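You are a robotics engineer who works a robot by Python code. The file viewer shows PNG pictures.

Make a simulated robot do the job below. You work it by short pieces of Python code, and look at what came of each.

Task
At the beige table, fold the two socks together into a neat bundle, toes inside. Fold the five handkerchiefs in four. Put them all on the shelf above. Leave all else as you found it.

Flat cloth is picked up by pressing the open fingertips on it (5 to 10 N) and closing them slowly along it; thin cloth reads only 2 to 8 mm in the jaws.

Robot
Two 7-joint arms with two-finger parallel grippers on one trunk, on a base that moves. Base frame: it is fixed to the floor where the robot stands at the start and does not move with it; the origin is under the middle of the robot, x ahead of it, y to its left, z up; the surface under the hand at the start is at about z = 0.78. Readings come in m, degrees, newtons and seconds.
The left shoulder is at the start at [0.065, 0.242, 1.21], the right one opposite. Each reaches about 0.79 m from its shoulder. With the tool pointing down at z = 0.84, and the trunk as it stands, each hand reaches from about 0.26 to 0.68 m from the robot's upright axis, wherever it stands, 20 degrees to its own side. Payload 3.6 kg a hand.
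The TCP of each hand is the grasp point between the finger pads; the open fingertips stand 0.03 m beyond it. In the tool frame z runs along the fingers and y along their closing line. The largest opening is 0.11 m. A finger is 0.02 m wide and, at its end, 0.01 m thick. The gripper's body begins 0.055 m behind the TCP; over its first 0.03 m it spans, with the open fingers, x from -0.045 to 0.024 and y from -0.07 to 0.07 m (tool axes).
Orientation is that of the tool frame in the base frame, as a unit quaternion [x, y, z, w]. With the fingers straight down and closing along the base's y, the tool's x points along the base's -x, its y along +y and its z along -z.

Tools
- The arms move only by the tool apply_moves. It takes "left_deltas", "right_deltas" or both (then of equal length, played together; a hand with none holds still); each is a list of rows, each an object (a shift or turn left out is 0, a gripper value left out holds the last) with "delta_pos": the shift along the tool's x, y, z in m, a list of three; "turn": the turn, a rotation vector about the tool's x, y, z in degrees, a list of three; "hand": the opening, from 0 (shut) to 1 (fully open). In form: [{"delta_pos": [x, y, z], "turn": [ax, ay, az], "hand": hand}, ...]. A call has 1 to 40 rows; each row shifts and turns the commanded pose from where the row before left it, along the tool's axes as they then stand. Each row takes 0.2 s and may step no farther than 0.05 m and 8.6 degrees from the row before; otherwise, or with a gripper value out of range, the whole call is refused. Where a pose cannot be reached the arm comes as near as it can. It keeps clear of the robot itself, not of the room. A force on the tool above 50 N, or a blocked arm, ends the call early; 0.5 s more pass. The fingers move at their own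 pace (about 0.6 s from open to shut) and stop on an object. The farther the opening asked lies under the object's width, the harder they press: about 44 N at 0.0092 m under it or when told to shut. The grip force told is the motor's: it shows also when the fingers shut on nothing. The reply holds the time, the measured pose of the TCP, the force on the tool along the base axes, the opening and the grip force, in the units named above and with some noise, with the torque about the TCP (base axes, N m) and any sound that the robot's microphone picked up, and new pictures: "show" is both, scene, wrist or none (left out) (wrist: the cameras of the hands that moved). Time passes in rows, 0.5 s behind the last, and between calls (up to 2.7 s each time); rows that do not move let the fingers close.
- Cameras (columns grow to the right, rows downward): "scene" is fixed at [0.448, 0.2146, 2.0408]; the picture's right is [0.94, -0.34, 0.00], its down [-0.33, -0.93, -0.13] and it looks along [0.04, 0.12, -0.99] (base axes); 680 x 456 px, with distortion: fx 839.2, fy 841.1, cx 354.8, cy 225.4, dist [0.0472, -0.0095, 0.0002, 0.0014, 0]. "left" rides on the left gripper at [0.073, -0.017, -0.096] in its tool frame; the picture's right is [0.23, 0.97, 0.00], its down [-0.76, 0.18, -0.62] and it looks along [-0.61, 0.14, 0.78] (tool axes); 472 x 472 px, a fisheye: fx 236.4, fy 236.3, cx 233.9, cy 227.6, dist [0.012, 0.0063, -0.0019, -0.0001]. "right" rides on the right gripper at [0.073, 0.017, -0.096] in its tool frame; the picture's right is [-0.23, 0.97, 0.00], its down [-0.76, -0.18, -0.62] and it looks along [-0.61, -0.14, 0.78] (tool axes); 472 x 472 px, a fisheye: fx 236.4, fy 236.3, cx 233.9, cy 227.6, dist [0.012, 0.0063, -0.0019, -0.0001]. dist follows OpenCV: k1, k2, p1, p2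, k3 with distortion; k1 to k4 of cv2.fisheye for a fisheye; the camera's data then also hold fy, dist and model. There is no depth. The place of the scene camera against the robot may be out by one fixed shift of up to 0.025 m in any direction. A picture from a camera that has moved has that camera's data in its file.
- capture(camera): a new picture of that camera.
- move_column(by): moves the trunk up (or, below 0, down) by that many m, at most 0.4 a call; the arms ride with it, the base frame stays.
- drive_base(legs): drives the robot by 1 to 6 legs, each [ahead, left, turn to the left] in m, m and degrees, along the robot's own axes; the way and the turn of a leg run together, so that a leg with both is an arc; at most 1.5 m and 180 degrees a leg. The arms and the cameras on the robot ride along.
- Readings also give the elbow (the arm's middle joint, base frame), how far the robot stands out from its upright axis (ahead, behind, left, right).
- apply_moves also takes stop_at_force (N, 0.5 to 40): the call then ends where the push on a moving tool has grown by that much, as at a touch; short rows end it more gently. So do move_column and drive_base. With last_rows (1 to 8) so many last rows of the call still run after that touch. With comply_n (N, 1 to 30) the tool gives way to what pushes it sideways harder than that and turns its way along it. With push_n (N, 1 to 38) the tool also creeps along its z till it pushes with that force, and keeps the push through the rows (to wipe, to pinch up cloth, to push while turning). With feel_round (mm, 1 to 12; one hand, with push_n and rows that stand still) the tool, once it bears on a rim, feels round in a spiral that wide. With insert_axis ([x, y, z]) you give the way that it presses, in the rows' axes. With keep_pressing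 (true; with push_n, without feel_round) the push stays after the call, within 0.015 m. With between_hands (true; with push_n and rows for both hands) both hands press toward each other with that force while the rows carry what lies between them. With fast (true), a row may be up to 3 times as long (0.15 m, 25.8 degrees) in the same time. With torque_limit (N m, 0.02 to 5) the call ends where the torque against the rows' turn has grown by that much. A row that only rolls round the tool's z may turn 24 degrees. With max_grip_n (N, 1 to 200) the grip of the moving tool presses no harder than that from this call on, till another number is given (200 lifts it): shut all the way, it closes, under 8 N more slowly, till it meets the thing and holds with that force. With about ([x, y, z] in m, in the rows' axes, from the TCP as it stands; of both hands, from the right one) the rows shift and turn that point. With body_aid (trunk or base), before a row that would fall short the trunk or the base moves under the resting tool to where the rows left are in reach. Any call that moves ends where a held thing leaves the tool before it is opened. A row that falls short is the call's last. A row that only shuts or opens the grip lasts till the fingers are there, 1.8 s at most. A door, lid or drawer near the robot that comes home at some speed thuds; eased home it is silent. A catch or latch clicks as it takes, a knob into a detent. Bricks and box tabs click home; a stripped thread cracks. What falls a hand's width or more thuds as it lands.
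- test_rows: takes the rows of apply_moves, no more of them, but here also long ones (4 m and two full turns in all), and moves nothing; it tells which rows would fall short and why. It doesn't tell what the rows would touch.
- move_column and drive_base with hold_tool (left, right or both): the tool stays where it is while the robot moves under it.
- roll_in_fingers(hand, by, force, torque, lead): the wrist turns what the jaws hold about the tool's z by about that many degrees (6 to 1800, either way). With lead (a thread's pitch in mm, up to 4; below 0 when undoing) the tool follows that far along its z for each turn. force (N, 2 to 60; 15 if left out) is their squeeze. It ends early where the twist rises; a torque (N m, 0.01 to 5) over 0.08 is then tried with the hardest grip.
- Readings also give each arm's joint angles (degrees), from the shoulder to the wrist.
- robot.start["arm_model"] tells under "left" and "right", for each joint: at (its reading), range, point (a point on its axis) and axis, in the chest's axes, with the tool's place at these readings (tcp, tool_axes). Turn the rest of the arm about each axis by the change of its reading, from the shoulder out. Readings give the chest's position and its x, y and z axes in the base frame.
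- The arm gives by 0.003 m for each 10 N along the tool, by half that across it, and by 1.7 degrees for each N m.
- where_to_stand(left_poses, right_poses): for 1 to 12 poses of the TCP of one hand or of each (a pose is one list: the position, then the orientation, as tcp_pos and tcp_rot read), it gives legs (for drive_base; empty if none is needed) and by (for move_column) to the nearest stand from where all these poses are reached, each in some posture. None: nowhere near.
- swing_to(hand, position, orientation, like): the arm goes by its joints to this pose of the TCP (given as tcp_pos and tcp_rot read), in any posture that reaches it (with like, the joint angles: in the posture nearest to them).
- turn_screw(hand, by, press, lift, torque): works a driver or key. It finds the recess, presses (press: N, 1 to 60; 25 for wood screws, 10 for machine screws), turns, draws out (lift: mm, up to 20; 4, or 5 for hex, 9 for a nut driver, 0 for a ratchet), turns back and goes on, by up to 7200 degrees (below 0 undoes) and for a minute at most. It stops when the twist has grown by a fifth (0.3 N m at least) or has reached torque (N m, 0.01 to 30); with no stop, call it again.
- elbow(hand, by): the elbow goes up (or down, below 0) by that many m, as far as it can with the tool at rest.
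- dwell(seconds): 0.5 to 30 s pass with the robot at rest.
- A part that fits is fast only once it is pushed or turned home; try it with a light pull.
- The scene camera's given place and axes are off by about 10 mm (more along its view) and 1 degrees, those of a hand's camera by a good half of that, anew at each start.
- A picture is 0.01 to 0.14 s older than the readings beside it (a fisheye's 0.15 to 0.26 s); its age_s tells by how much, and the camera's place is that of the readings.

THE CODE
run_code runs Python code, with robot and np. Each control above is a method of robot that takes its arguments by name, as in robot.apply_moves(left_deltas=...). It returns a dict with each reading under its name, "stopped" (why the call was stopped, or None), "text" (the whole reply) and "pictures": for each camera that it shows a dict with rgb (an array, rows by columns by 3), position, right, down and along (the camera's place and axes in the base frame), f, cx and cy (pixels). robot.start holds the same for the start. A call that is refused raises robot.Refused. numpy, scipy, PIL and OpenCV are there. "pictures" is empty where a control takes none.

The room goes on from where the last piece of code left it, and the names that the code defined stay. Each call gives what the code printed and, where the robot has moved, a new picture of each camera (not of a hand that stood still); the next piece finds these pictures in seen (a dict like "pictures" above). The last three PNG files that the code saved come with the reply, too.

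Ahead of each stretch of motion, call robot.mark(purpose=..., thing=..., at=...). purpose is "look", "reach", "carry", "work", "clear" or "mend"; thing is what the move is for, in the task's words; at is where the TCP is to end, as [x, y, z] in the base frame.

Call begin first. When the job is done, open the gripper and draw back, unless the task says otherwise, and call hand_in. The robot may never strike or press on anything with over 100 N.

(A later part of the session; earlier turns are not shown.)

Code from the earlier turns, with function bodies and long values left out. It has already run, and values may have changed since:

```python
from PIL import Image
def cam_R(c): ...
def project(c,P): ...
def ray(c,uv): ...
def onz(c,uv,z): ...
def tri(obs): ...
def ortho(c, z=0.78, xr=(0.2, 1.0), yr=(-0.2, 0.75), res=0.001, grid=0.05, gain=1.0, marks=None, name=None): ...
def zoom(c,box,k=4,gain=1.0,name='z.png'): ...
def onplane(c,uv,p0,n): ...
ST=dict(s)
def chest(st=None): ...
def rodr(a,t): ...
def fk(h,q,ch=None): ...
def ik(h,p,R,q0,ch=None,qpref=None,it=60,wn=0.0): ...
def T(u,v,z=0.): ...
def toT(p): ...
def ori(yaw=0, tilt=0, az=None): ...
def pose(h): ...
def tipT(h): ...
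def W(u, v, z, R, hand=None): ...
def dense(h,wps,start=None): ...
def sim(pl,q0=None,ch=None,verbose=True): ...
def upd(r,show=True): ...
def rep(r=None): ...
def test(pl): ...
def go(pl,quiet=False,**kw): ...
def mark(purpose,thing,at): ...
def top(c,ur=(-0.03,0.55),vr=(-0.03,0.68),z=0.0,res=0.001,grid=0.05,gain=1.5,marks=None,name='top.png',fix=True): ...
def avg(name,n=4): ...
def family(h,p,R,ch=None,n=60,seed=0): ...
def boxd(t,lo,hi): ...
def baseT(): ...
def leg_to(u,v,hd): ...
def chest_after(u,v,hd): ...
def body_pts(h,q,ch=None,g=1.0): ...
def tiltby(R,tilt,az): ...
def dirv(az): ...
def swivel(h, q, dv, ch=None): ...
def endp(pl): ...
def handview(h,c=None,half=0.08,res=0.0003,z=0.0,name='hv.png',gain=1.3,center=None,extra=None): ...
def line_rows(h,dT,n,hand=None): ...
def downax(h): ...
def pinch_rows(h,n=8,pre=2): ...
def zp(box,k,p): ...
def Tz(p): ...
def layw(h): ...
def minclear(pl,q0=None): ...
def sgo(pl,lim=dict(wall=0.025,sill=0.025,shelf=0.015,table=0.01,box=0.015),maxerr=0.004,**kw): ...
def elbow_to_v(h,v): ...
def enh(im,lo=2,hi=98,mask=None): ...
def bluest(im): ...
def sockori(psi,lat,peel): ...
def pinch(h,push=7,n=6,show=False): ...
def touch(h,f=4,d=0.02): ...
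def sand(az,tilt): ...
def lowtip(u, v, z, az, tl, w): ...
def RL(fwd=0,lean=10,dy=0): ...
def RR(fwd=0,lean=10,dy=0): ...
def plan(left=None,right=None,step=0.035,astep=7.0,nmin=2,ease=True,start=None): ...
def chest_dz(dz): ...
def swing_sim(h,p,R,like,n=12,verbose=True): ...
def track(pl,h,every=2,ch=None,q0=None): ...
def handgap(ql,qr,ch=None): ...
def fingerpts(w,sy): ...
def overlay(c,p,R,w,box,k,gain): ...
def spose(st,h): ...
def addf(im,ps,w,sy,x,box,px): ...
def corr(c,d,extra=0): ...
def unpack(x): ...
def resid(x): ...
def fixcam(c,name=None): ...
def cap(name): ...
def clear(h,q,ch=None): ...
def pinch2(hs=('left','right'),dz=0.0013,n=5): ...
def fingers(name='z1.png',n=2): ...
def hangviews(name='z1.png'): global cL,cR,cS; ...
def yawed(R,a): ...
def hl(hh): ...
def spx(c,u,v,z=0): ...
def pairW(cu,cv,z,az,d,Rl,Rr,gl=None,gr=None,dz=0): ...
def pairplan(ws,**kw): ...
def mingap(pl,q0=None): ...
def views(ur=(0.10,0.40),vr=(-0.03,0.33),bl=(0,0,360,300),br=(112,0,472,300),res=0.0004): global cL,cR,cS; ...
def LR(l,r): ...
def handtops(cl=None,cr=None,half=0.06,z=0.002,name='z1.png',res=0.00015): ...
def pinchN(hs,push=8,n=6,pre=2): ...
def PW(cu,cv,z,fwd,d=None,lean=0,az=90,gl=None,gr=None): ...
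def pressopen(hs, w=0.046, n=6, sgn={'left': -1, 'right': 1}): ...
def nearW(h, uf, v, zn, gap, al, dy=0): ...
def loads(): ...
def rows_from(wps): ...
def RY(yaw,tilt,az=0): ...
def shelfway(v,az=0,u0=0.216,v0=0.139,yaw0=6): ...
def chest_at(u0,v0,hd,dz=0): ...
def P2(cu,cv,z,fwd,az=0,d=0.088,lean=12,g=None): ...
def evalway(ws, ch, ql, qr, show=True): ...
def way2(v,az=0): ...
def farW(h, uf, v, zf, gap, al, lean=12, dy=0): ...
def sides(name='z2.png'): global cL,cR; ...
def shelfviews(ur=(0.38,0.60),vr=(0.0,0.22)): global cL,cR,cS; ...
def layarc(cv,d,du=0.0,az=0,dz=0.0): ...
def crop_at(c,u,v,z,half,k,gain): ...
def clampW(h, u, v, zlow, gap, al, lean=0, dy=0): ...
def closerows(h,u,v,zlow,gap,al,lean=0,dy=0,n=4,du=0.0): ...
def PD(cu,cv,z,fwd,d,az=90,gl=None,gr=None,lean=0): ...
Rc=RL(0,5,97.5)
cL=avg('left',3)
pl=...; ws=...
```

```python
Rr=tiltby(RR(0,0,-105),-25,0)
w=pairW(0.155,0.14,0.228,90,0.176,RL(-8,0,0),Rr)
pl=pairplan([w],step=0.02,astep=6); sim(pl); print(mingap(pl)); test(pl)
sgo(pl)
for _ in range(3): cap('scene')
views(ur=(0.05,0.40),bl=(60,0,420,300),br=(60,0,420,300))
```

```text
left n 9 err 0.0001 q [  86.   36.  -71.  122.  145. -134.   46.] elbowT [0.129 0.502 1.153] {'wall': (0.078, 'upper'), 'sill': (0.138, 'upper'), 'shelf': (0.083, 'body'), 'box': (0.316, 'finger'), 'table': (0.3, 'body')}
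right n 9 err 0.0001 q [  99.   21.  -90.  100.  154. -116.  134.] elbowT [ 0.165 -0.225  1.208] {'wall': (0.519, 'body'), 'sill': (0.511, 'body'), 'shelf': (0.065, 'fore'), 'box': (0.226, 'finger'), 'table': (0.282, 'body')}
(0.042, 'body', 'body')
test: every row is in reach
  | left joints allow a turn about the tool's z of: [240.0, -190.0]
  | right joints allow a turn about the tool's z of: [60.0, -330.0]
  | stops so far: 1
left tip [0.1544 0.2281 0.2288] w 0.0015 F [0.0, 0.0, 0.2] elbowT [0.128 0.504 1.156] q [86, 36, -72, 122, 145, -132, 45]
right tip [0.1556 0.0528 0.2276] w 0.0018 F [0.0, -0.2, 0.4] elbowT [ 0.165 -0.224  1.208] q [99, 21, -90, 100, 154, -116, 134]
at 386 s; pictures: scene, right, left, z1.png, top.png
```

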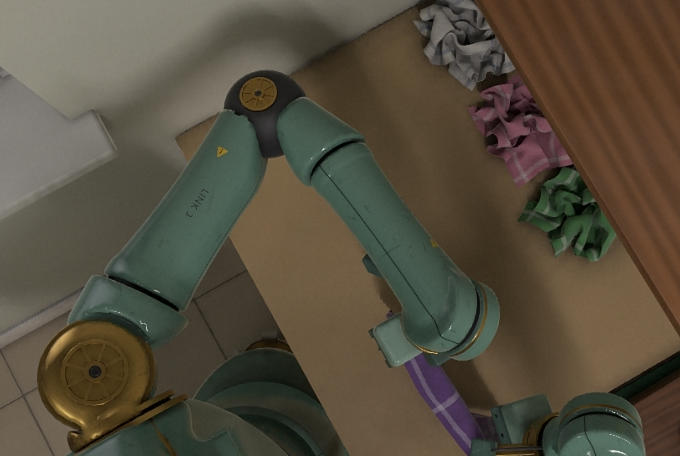

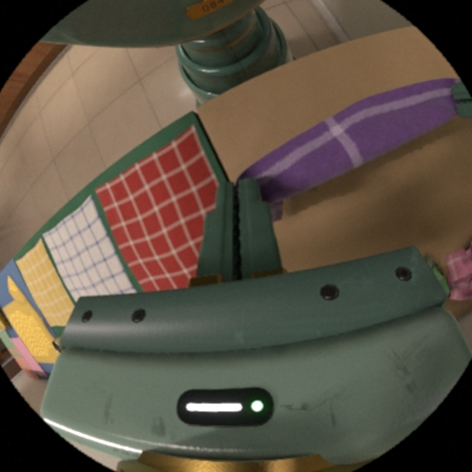

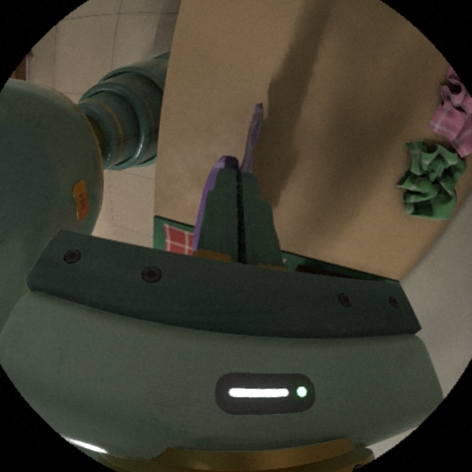

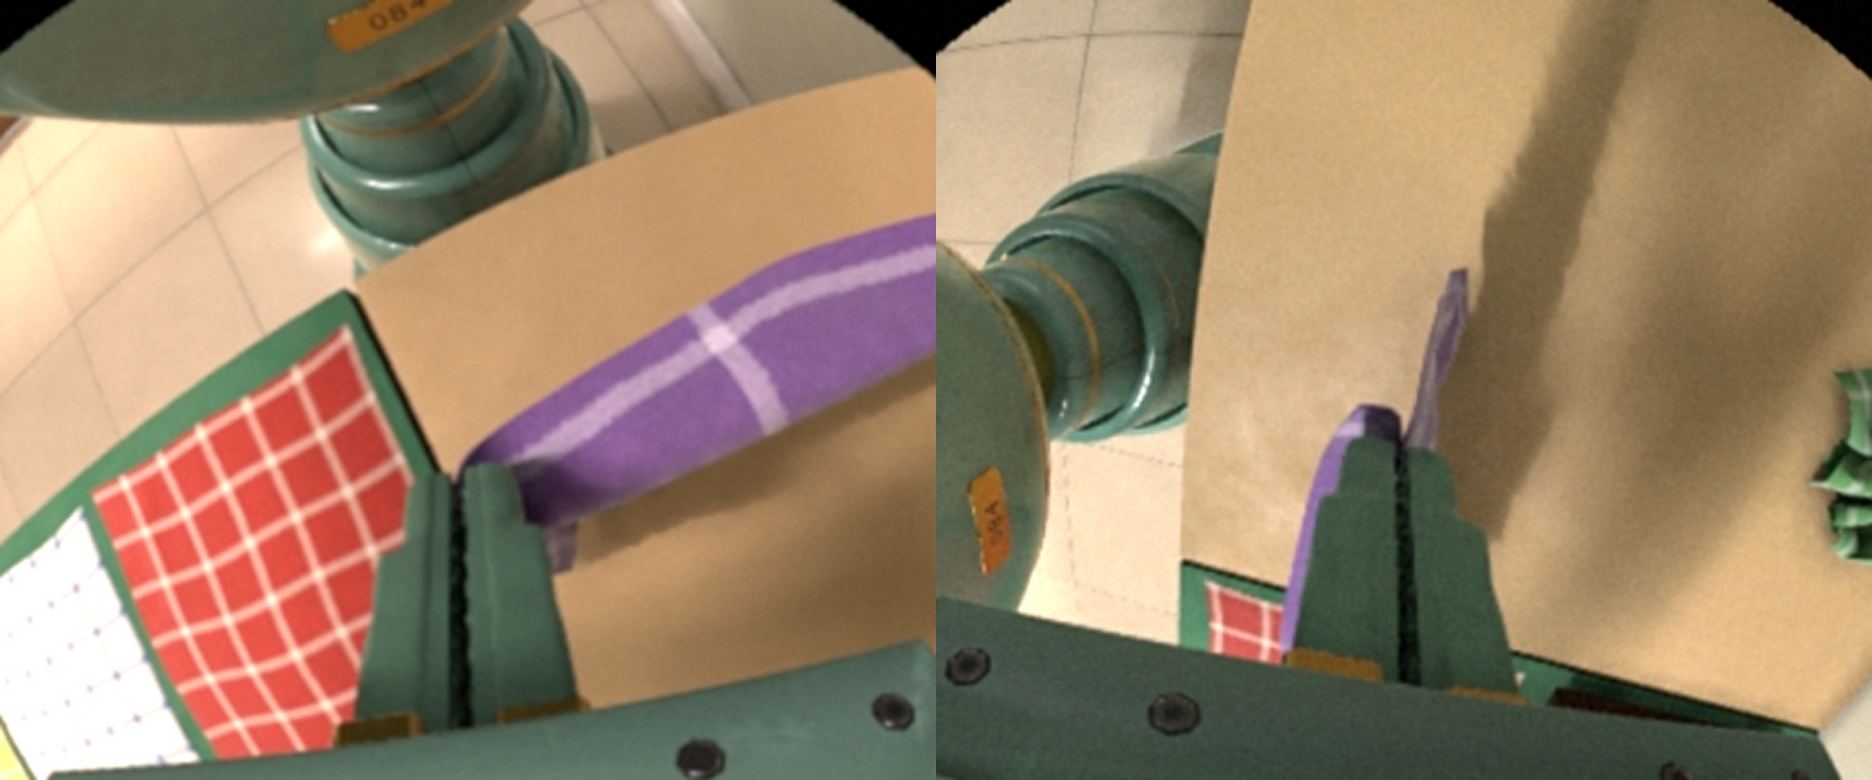

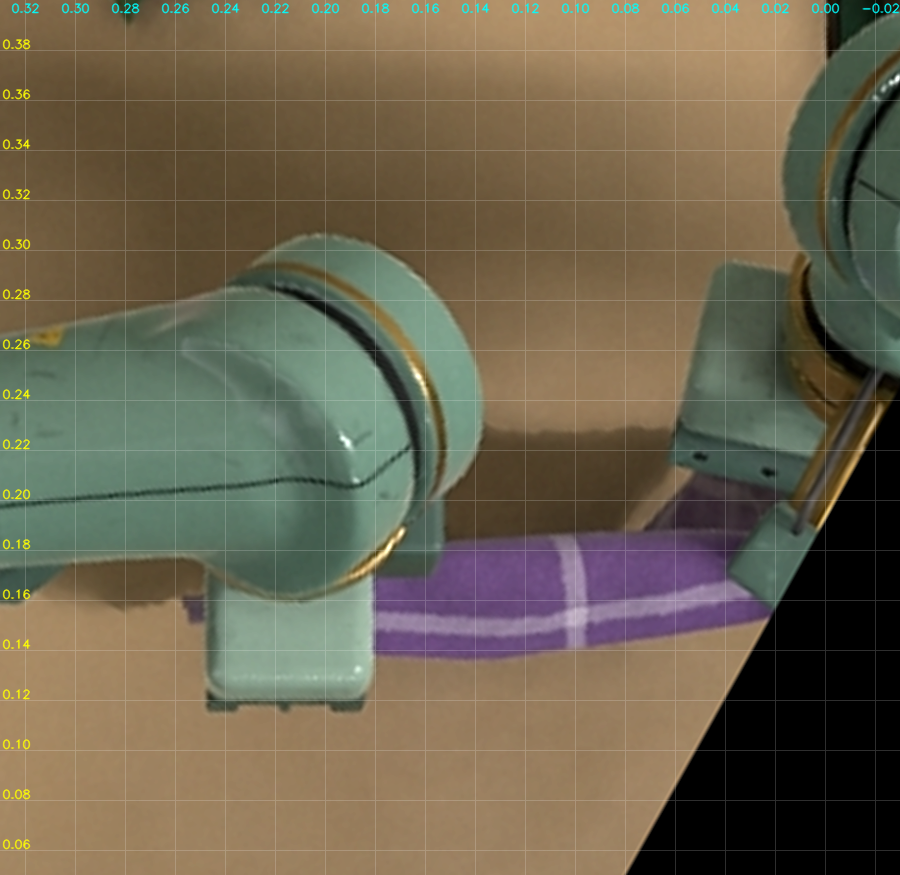

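```python
def RRr(t): return tiltby(RR(0,0,-100),t,0)
ws=[pairW(0.185,0.143,0.200,90,0.176,RL(-7,0,0),RRr(-22)),pairW(0.255,0.148,0.130,90,0.176,RL(-3,0,0),RRr(-10)),pairW(0.36,0.152,0.045,90,0.176,RL(5,0,0),RRr(5))]
pl=pairplan(ws,step=0.02); sim(pl); print(mingap(pl))
mark('work','purple handkerchief',ws[-1][0][0])
sgo(pl)
views(ur=(0.10,0.42),bl=(0,20,360,300),br=(60,0,420,280))
```

```text
left n 16 err 0.0002 q [  58.   17.  -51.   74.   82. -117.  -11.] elbowT [0.109 0.411 1.019] {'wall': (0.076, 'upper'), 'sill': (0.11, 'upper'), 'shelf': (0.058, 'fore'), 'box': (0.231, 'body'), 'table': (0.121, 'body')}
right n 16 err 0.0001 q [ 75.   8. -83.  63.  94. -97.  95.] elbowT [ 0.155 -0.154  1.087] {'wall': (0.507, 'body'), 'sill': (0.511, 'body'), 'shelf': (0.036, 'fore'), 'box': (0.067, 'finger'), 'table': (0.125, 'body')}
(0.047, 'body', 'body')
  | left joints allow a turn about the tool's z of: [160.0, -210.0]
  | right joints allow a turn about the tool's z of: [70.0, -260.0]
  | stops so far: 1
left tip [0.3597 0.2401 0.0444] w 0.0015 F [-0.1, 0.0, 0.3] elbowT [0.108 0.409 1.016] q [57, 16, -51, 75, 82, -118, -10]
right tip [0.3605 0.0636 0.0456] w 0.0018 F [0.0, -0.2, -0.4] elbowT [ 0.156 -0.156  1.087] q [76, 8, -83, 64, 94, -97, 95]
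at 390 s; pictures: scene, right, left, z1.png, top.png
```

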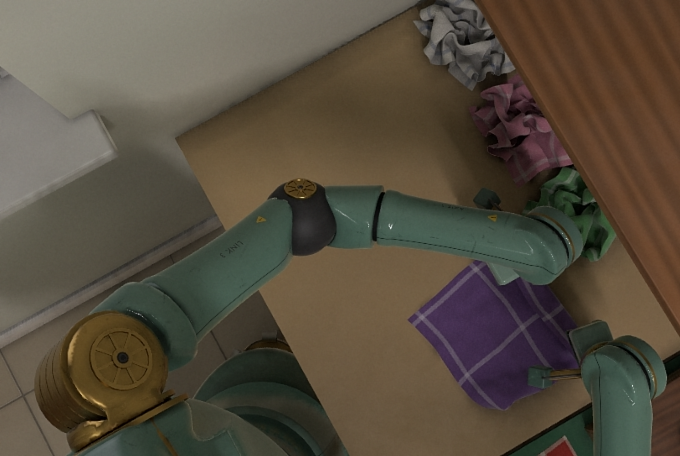

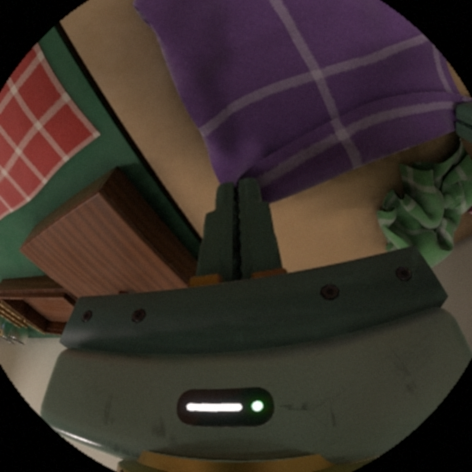

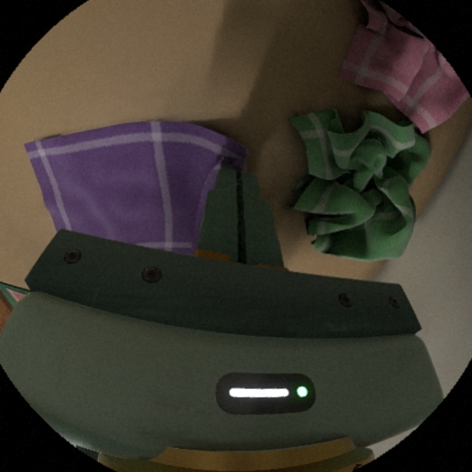

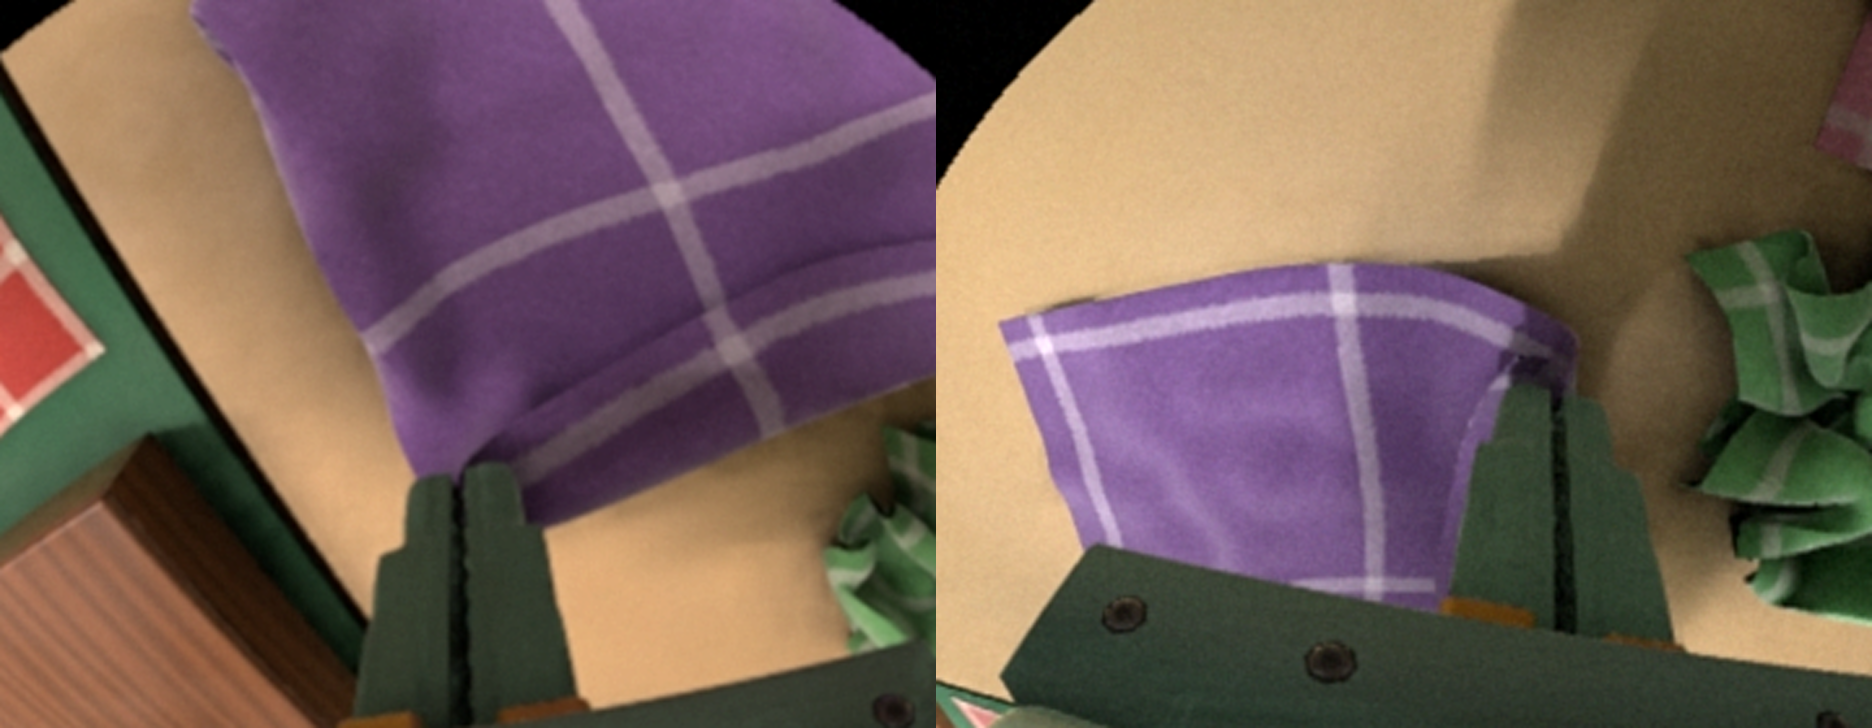

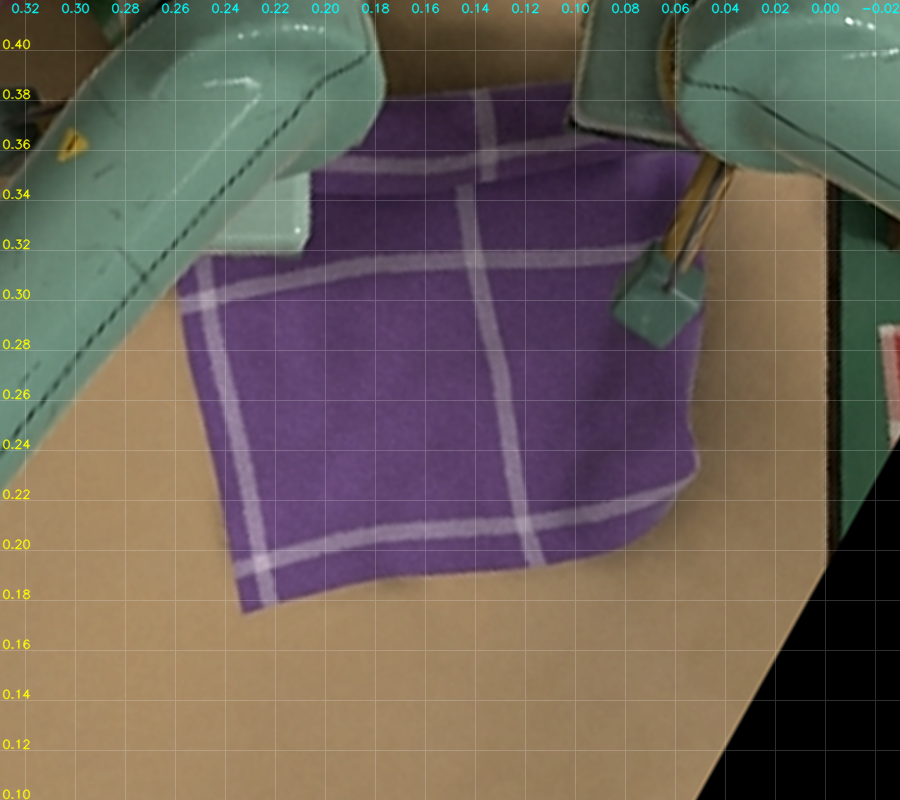

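```python
import inspect
rep()
```

```text
left tip [0.3597 0.2401 0.0444] w 0.0015 F [-0.1, 0.0, 0.3] elbowT [0.108 0.409 1.016] q [57, 16, -51, 75, 82, -118, -10]
right tip [0.3605 0.0636 0.0456] w 0.0018 F [0.0, -0.2, -0.4] elbowT [ 0.156 -0.156  1.087] q [76, 8, -83, 64, 94, -97, 95]
at 390 s; pictures: none, as the robot has not moved
```

```python
views((0.08,0.62),(-0.02,0.66),(0,0,472,472),(0,0,472,472)) if False else None
cS=avg('scene'); cL=avg('left'); cR=avg('right')
top(cS,(0.0,0.62),(-0.05,0.68),0.0,name='topS.png') if False else None
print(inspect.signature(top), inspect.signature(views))
```

```text
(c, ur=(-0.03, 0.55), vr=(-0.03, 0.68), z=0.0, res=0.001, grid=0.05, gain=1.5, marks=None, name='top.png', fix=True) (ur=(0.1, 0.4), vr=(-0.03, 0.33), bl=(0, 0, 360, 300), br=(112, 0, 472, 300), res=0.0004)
at 390 s; pictures: none, as the robot has not moved
```

```python
top(cS,(0.0,0.62),(-0.05,0.68),0.0,res=0.0007,name='top.png',fix=False)
Image.fromarray(np.hstack([zoom(cR,(0,0,472,472),2,1.6,None),zoom(cL,(0,0,472,472),2,1.8,None)])).save('z1.png')
zoom(cS,(0,0,680,456),2,1.3,'z2.png');
```

```text
at 390 s; pictures: top.png, z1.png, z2.png
```

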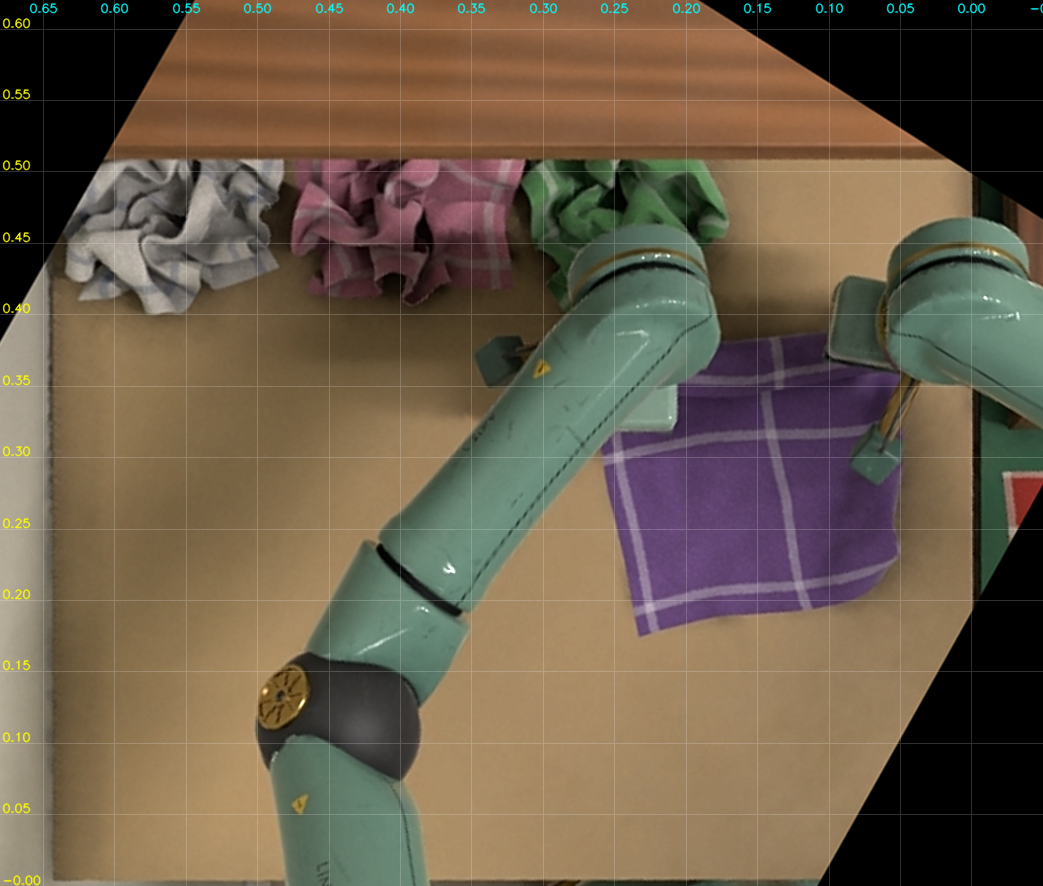

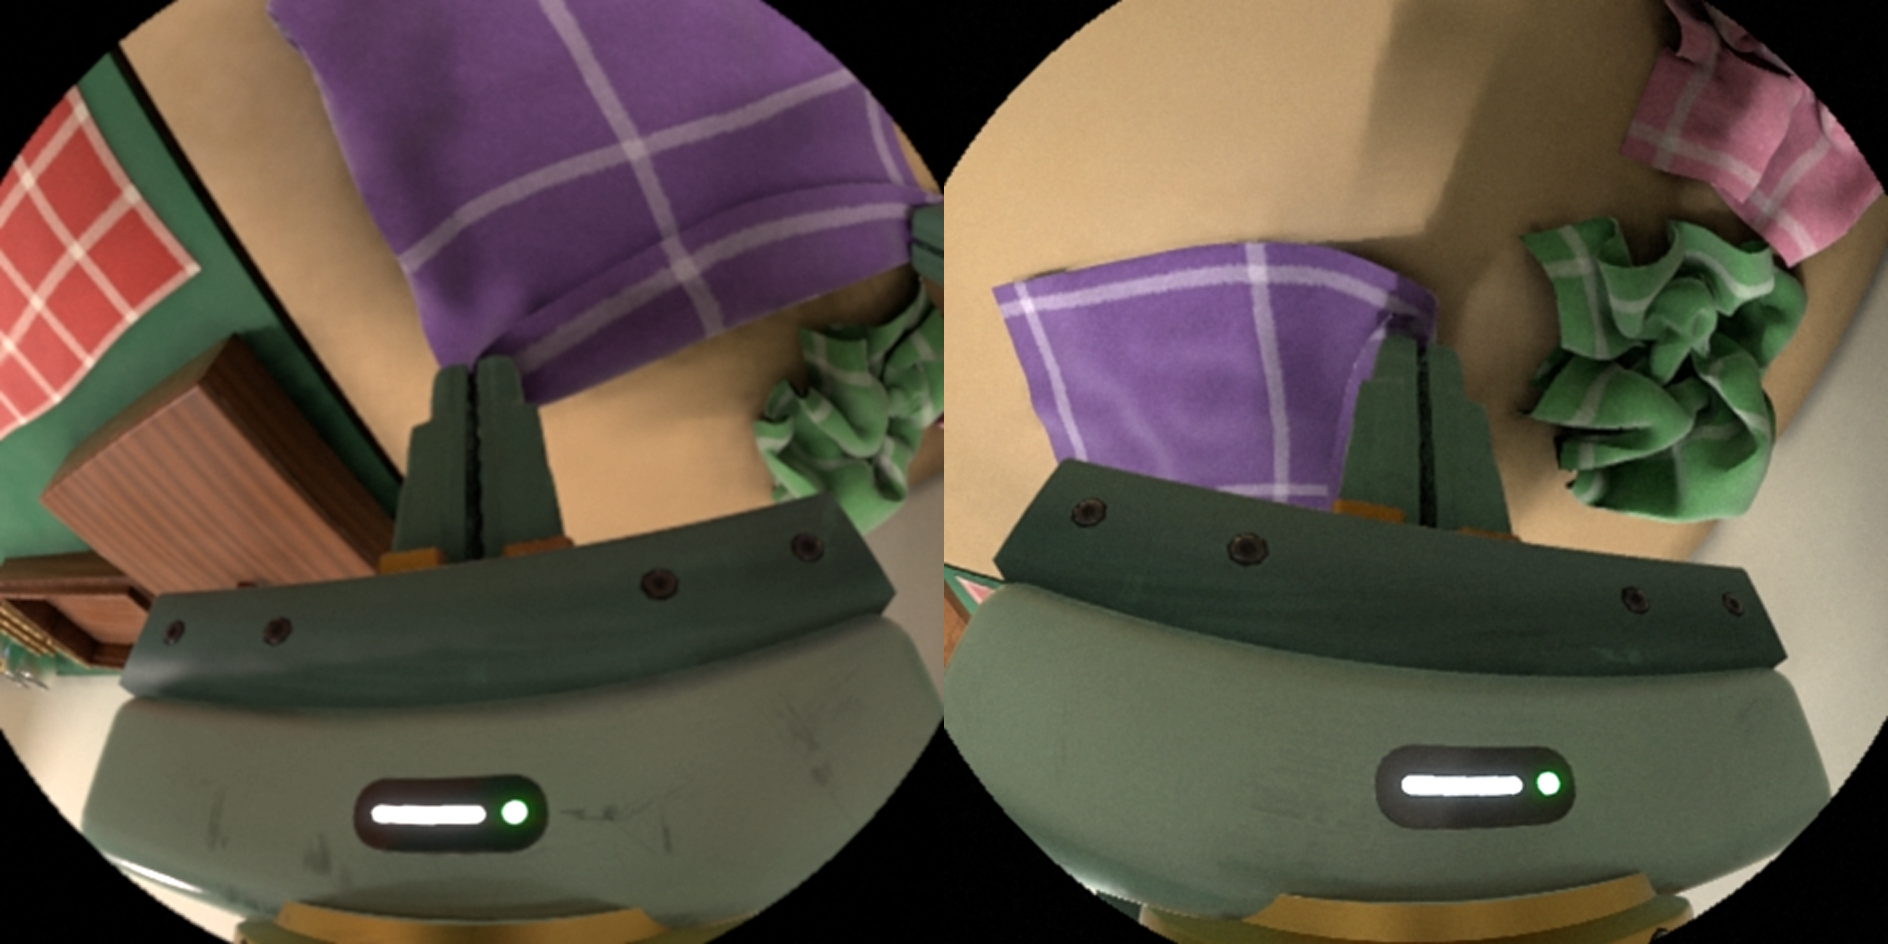

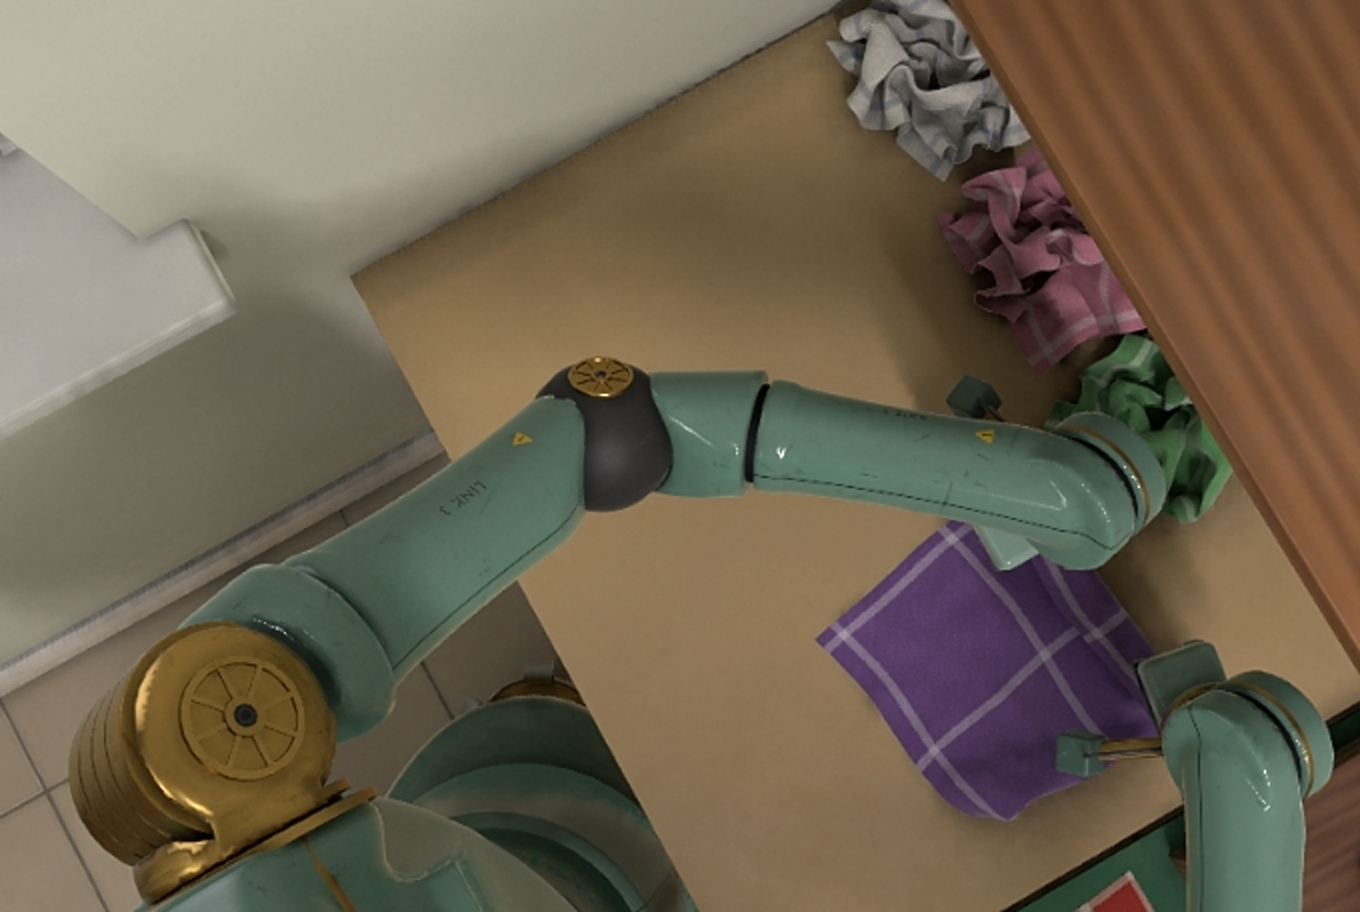

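```python
def RRr(fwd,dy=-100): return tiltby(RR(0,0,dy),fwd,0)
wl=[W(0.325,0.238,0.09,RL(3,0,0)),W(0.25,0.232,0.175,RL(-4,0,0)),W(0.17,0.225,0.245,RL(-10,0,0))]
wr=[W(0.325,0.063,0.095,RRr(3)),W(0.25,0.058,0.18,RRr(-4)),W(0.17,0.051,0.25,RRr(-10))]
pl=plan(wl,wr,step=0.03)
sim(pl); print(mingap(pl))
```

```text
left n 11 err 0.0000 q [  88.   34.  -70.  116.  151. -137.   46.] elbowT [0.136 0.493 1.162] {'wall': (0.087, 'upper'), 'sill': (0.12, 'upper'), 'shelf': (0.038, 'fore'), 'box': (0.23, 'body'), 'table': (0.121, 'body')}
right n 11 err 0.0000 q [ 102.   23.  -86.  109.  144. -116.  136.] elbowT [ 0.162 -0.234  1.223] {'wall': (0.508, 'body'), 'sill': (0.511, 'body'), 'shelf': (0.036, 'fore'), 'box': (0.067, 'finger'), 'table': (0.125, 'body')}
(0.045, 'body', 'body')
at 390 s; pictures: none, as the robot has not moved
```

```python
mark('mend','purple handkerchief',wr[-1][0])
sgo(pl)
for _ in range(2): cap('scene')
cS=avg('scene',3); cL=avg('left',2); cR=avg('right',2)
Image.fromarray(np.hstack([zoom(cR,(0,0,472,472),2,1.6,None),zoom(cL,(0,0,472,472),2,1.8,None)])).save('z1.png')
zoom(cS,(340,180,680,456),3.5,1.4,'z2.png');
```

```text
| left joints allow a turn about the tool's z of: [230.0, -190.0]
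  | right joints allow a turn about the tool's z of: [80.0, -340.0]
  | stops so far: 1
left tip [0.1698 0.225  0.2449] w 0.0015 F [0.0, -0.1, -0.6] elbowT [0.135 0.496 1.176] q [91, 34, -74, 116, 149, -133, 42]
right tip [0.1692 0.0516 0.2494] w 0.0018 F [0.1, -0.3, 0.0] elbowT [ 0.162 -0.234  1.226] q [102, 23, -87, 109, 144, -115, 136]
at 393 s; pictures: scene, right, left, z1.png, z2.png
```

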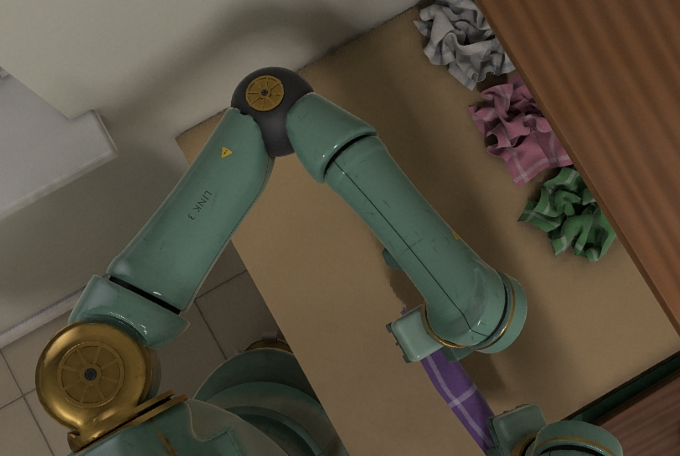

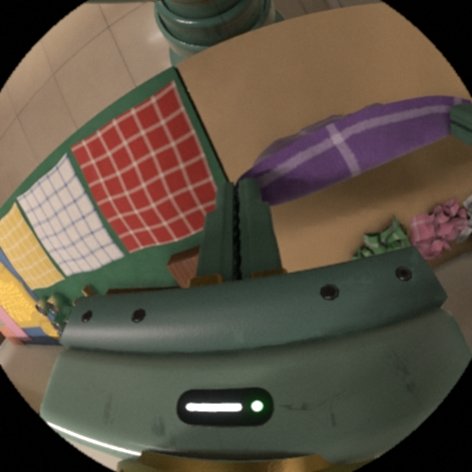

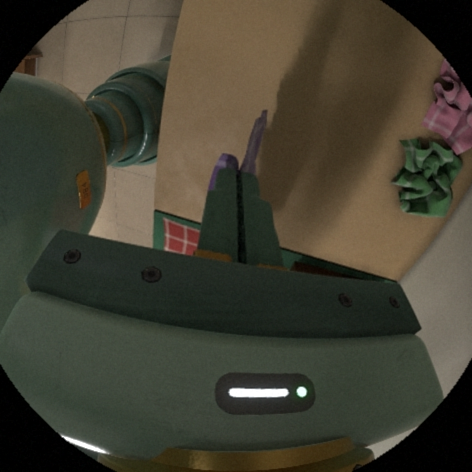

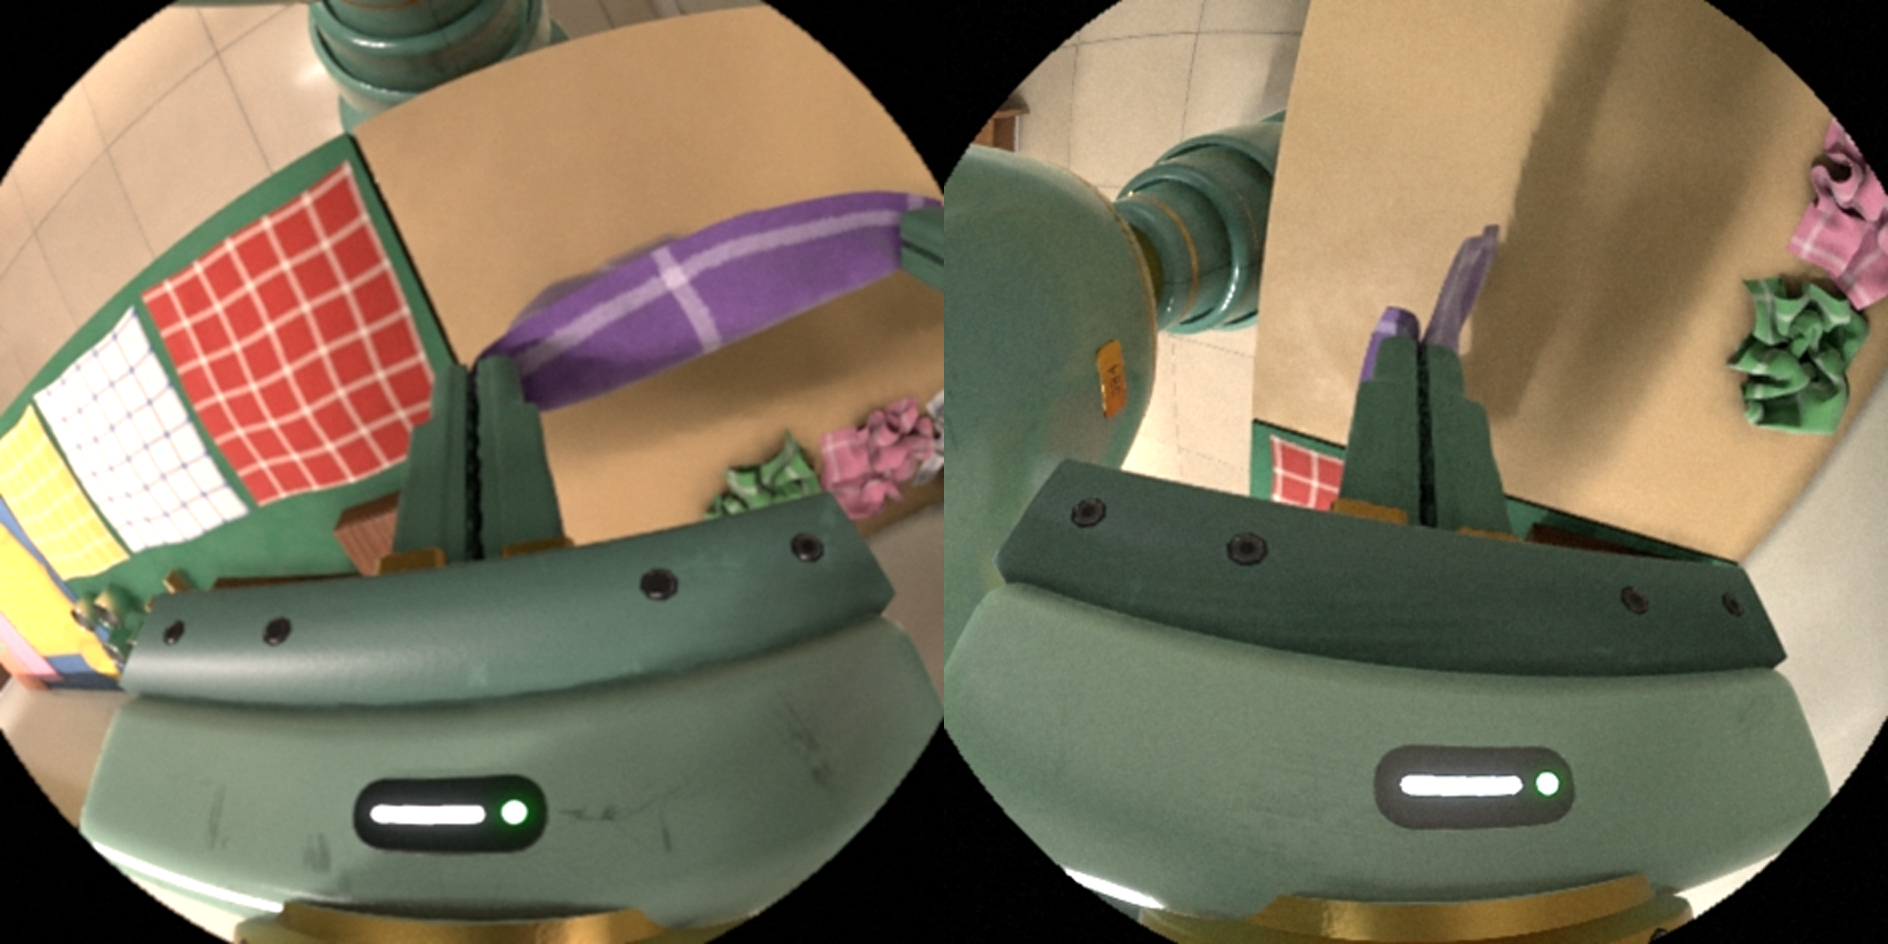

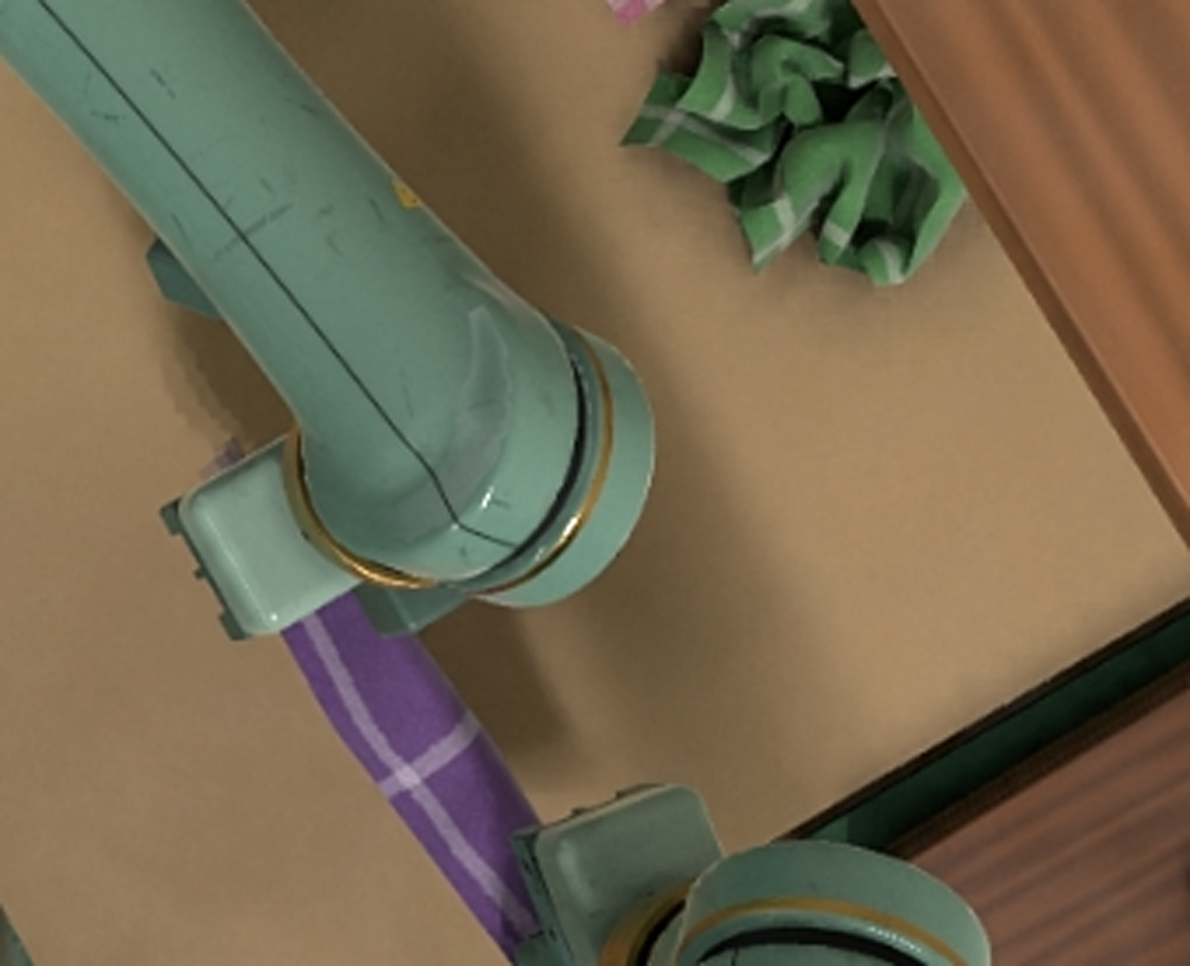

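```python
cL=avg('left',6); cR=avg('right',6)
Image.fromarray(np.hstack([zoom(cR,(210,90,380,230),6,2.0,None),zoom(cL,(190,90,320,230),6,2.4,None)])).save('z1.png')
for nm,c in (('R',cR),('L',cL)):
    print(nm,Tz(c['position']).round(3))
    for v in (0.24,0.13,0.06,0.02):
        print(v,[spx(c,u,v,0.03).round(0).tolist() for u in (0.15,0.17,0.19,0.21)])
```

```text
R [0.123 0.077 0.386]
0.24 [[358.0, 93.0], [361.0, 106.0], [365.0, 118.0], [368.0, 130.0]]
0.13 [[291.0, 113.0], [296.0, 126.0], [300.0, 138.0], [304.0, 150.0]]
0.06 [[247.0, 129.0], [252.0, 141.0], [257.0, 154.0], [261.0, 166.0]]
0.02 [[222.0, 139.0], [227.0, 151.0], [232.0, 163.0], [237.0, 175.0]]
L [0.177 0.291 0.374]
0.24 [[250.0, 110.0], [263.0, 114.0], [277.0, 118.0], [290.0, 122.0]]
0.13 [[232.0, 176.0], [244.0, 180.0], [256.0, 183.0], [268.0, 187.0]]
0.06 [[223.0, 211.0], [234.0, 215.0], [245.0, 218.0], [256.0, 221.0]]
0.02 [[219.0, 229.0], [229.0, 232.0], [239.0, 235.0], [249.0, 238.0]]
at 395 s; pictures: z1.png
```

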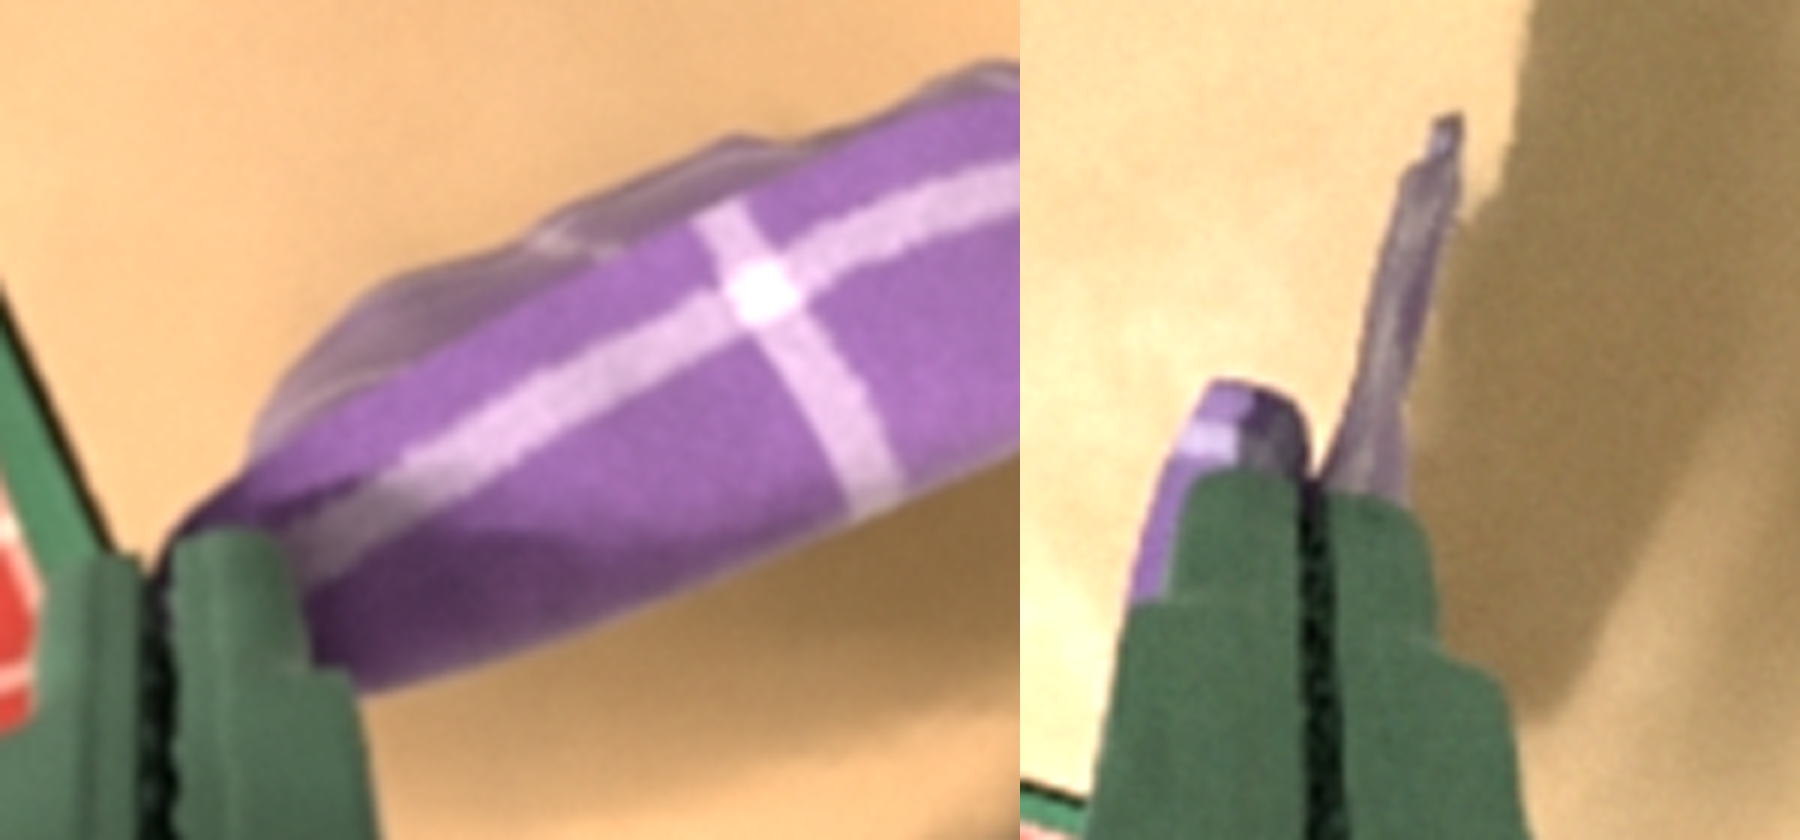

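```python
def pr(u,v,z,fwd,az,d=0.172,dz=-0.005):
    e=dirv(az)*d
    return W(u+e[0],v+e[1],z+dz,RL(fwd,0,az-90)),W(u,v,z,tiltby(RR(0,0,-100+az-90),fwd,0))
ws=[pr(0.125,0.040,0.243,-12,85),pr(0.105,0.050,0.228,-12,82),pr(0.135,0.085,0.185,-9,82),pr(0.19,0.13,0.12,-3,82),pr(0.25,0.175,0.06,4,84),pr(0.325,0.225,0.04,13,88)]
pl=pairplan(ws) if False else plan([w[0] for w in ws],[w[1] for w in ws],step=0.03)
sim(pl); print(mingap(pl)); test(pl)
d=np.linalg.norm((pl['left']['p']+0.03*pl['left']['R'][:,:,2])-(pl['right']['p']+0.03*pl['right']['R'][:,:,2]),axis=1); print(d.round(3))
```

```text
left n 16 err 0.0000 q [  42.   39.  -38.   93.   77. -106.  -28.] elbowT [0.023 0.527 1.005] {'wall': (0.045, 'upper'), 'sill': (0.01, 'upper'), 'shelf': (0.104, 'fore'), 'box': (0.309, 'body'), 'table': (0.1, 'body')}
right n 16 err 0.0000 q [ 76. -17. -92.  46.  86. -89. 106.] elbowT [ 0.133 -0.02   1.095] {'wall': (0.346, 'body'), 'sill': (0.391, 'cam'), 'shelf': (0.109, 'fore'), 'box': (0.162, 'body'), 'table': (0.114, 'body')}
(0.039, 'body', 'body')
test: every row is in reach
[0.174 0.173 0.172 0.172 0.172 0.172 0.172 0.172 0.172 0.172 0.172 0.172
 0.172 0.172 0.172 0.172 0.172]
at 395 s; pictures: scene
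```

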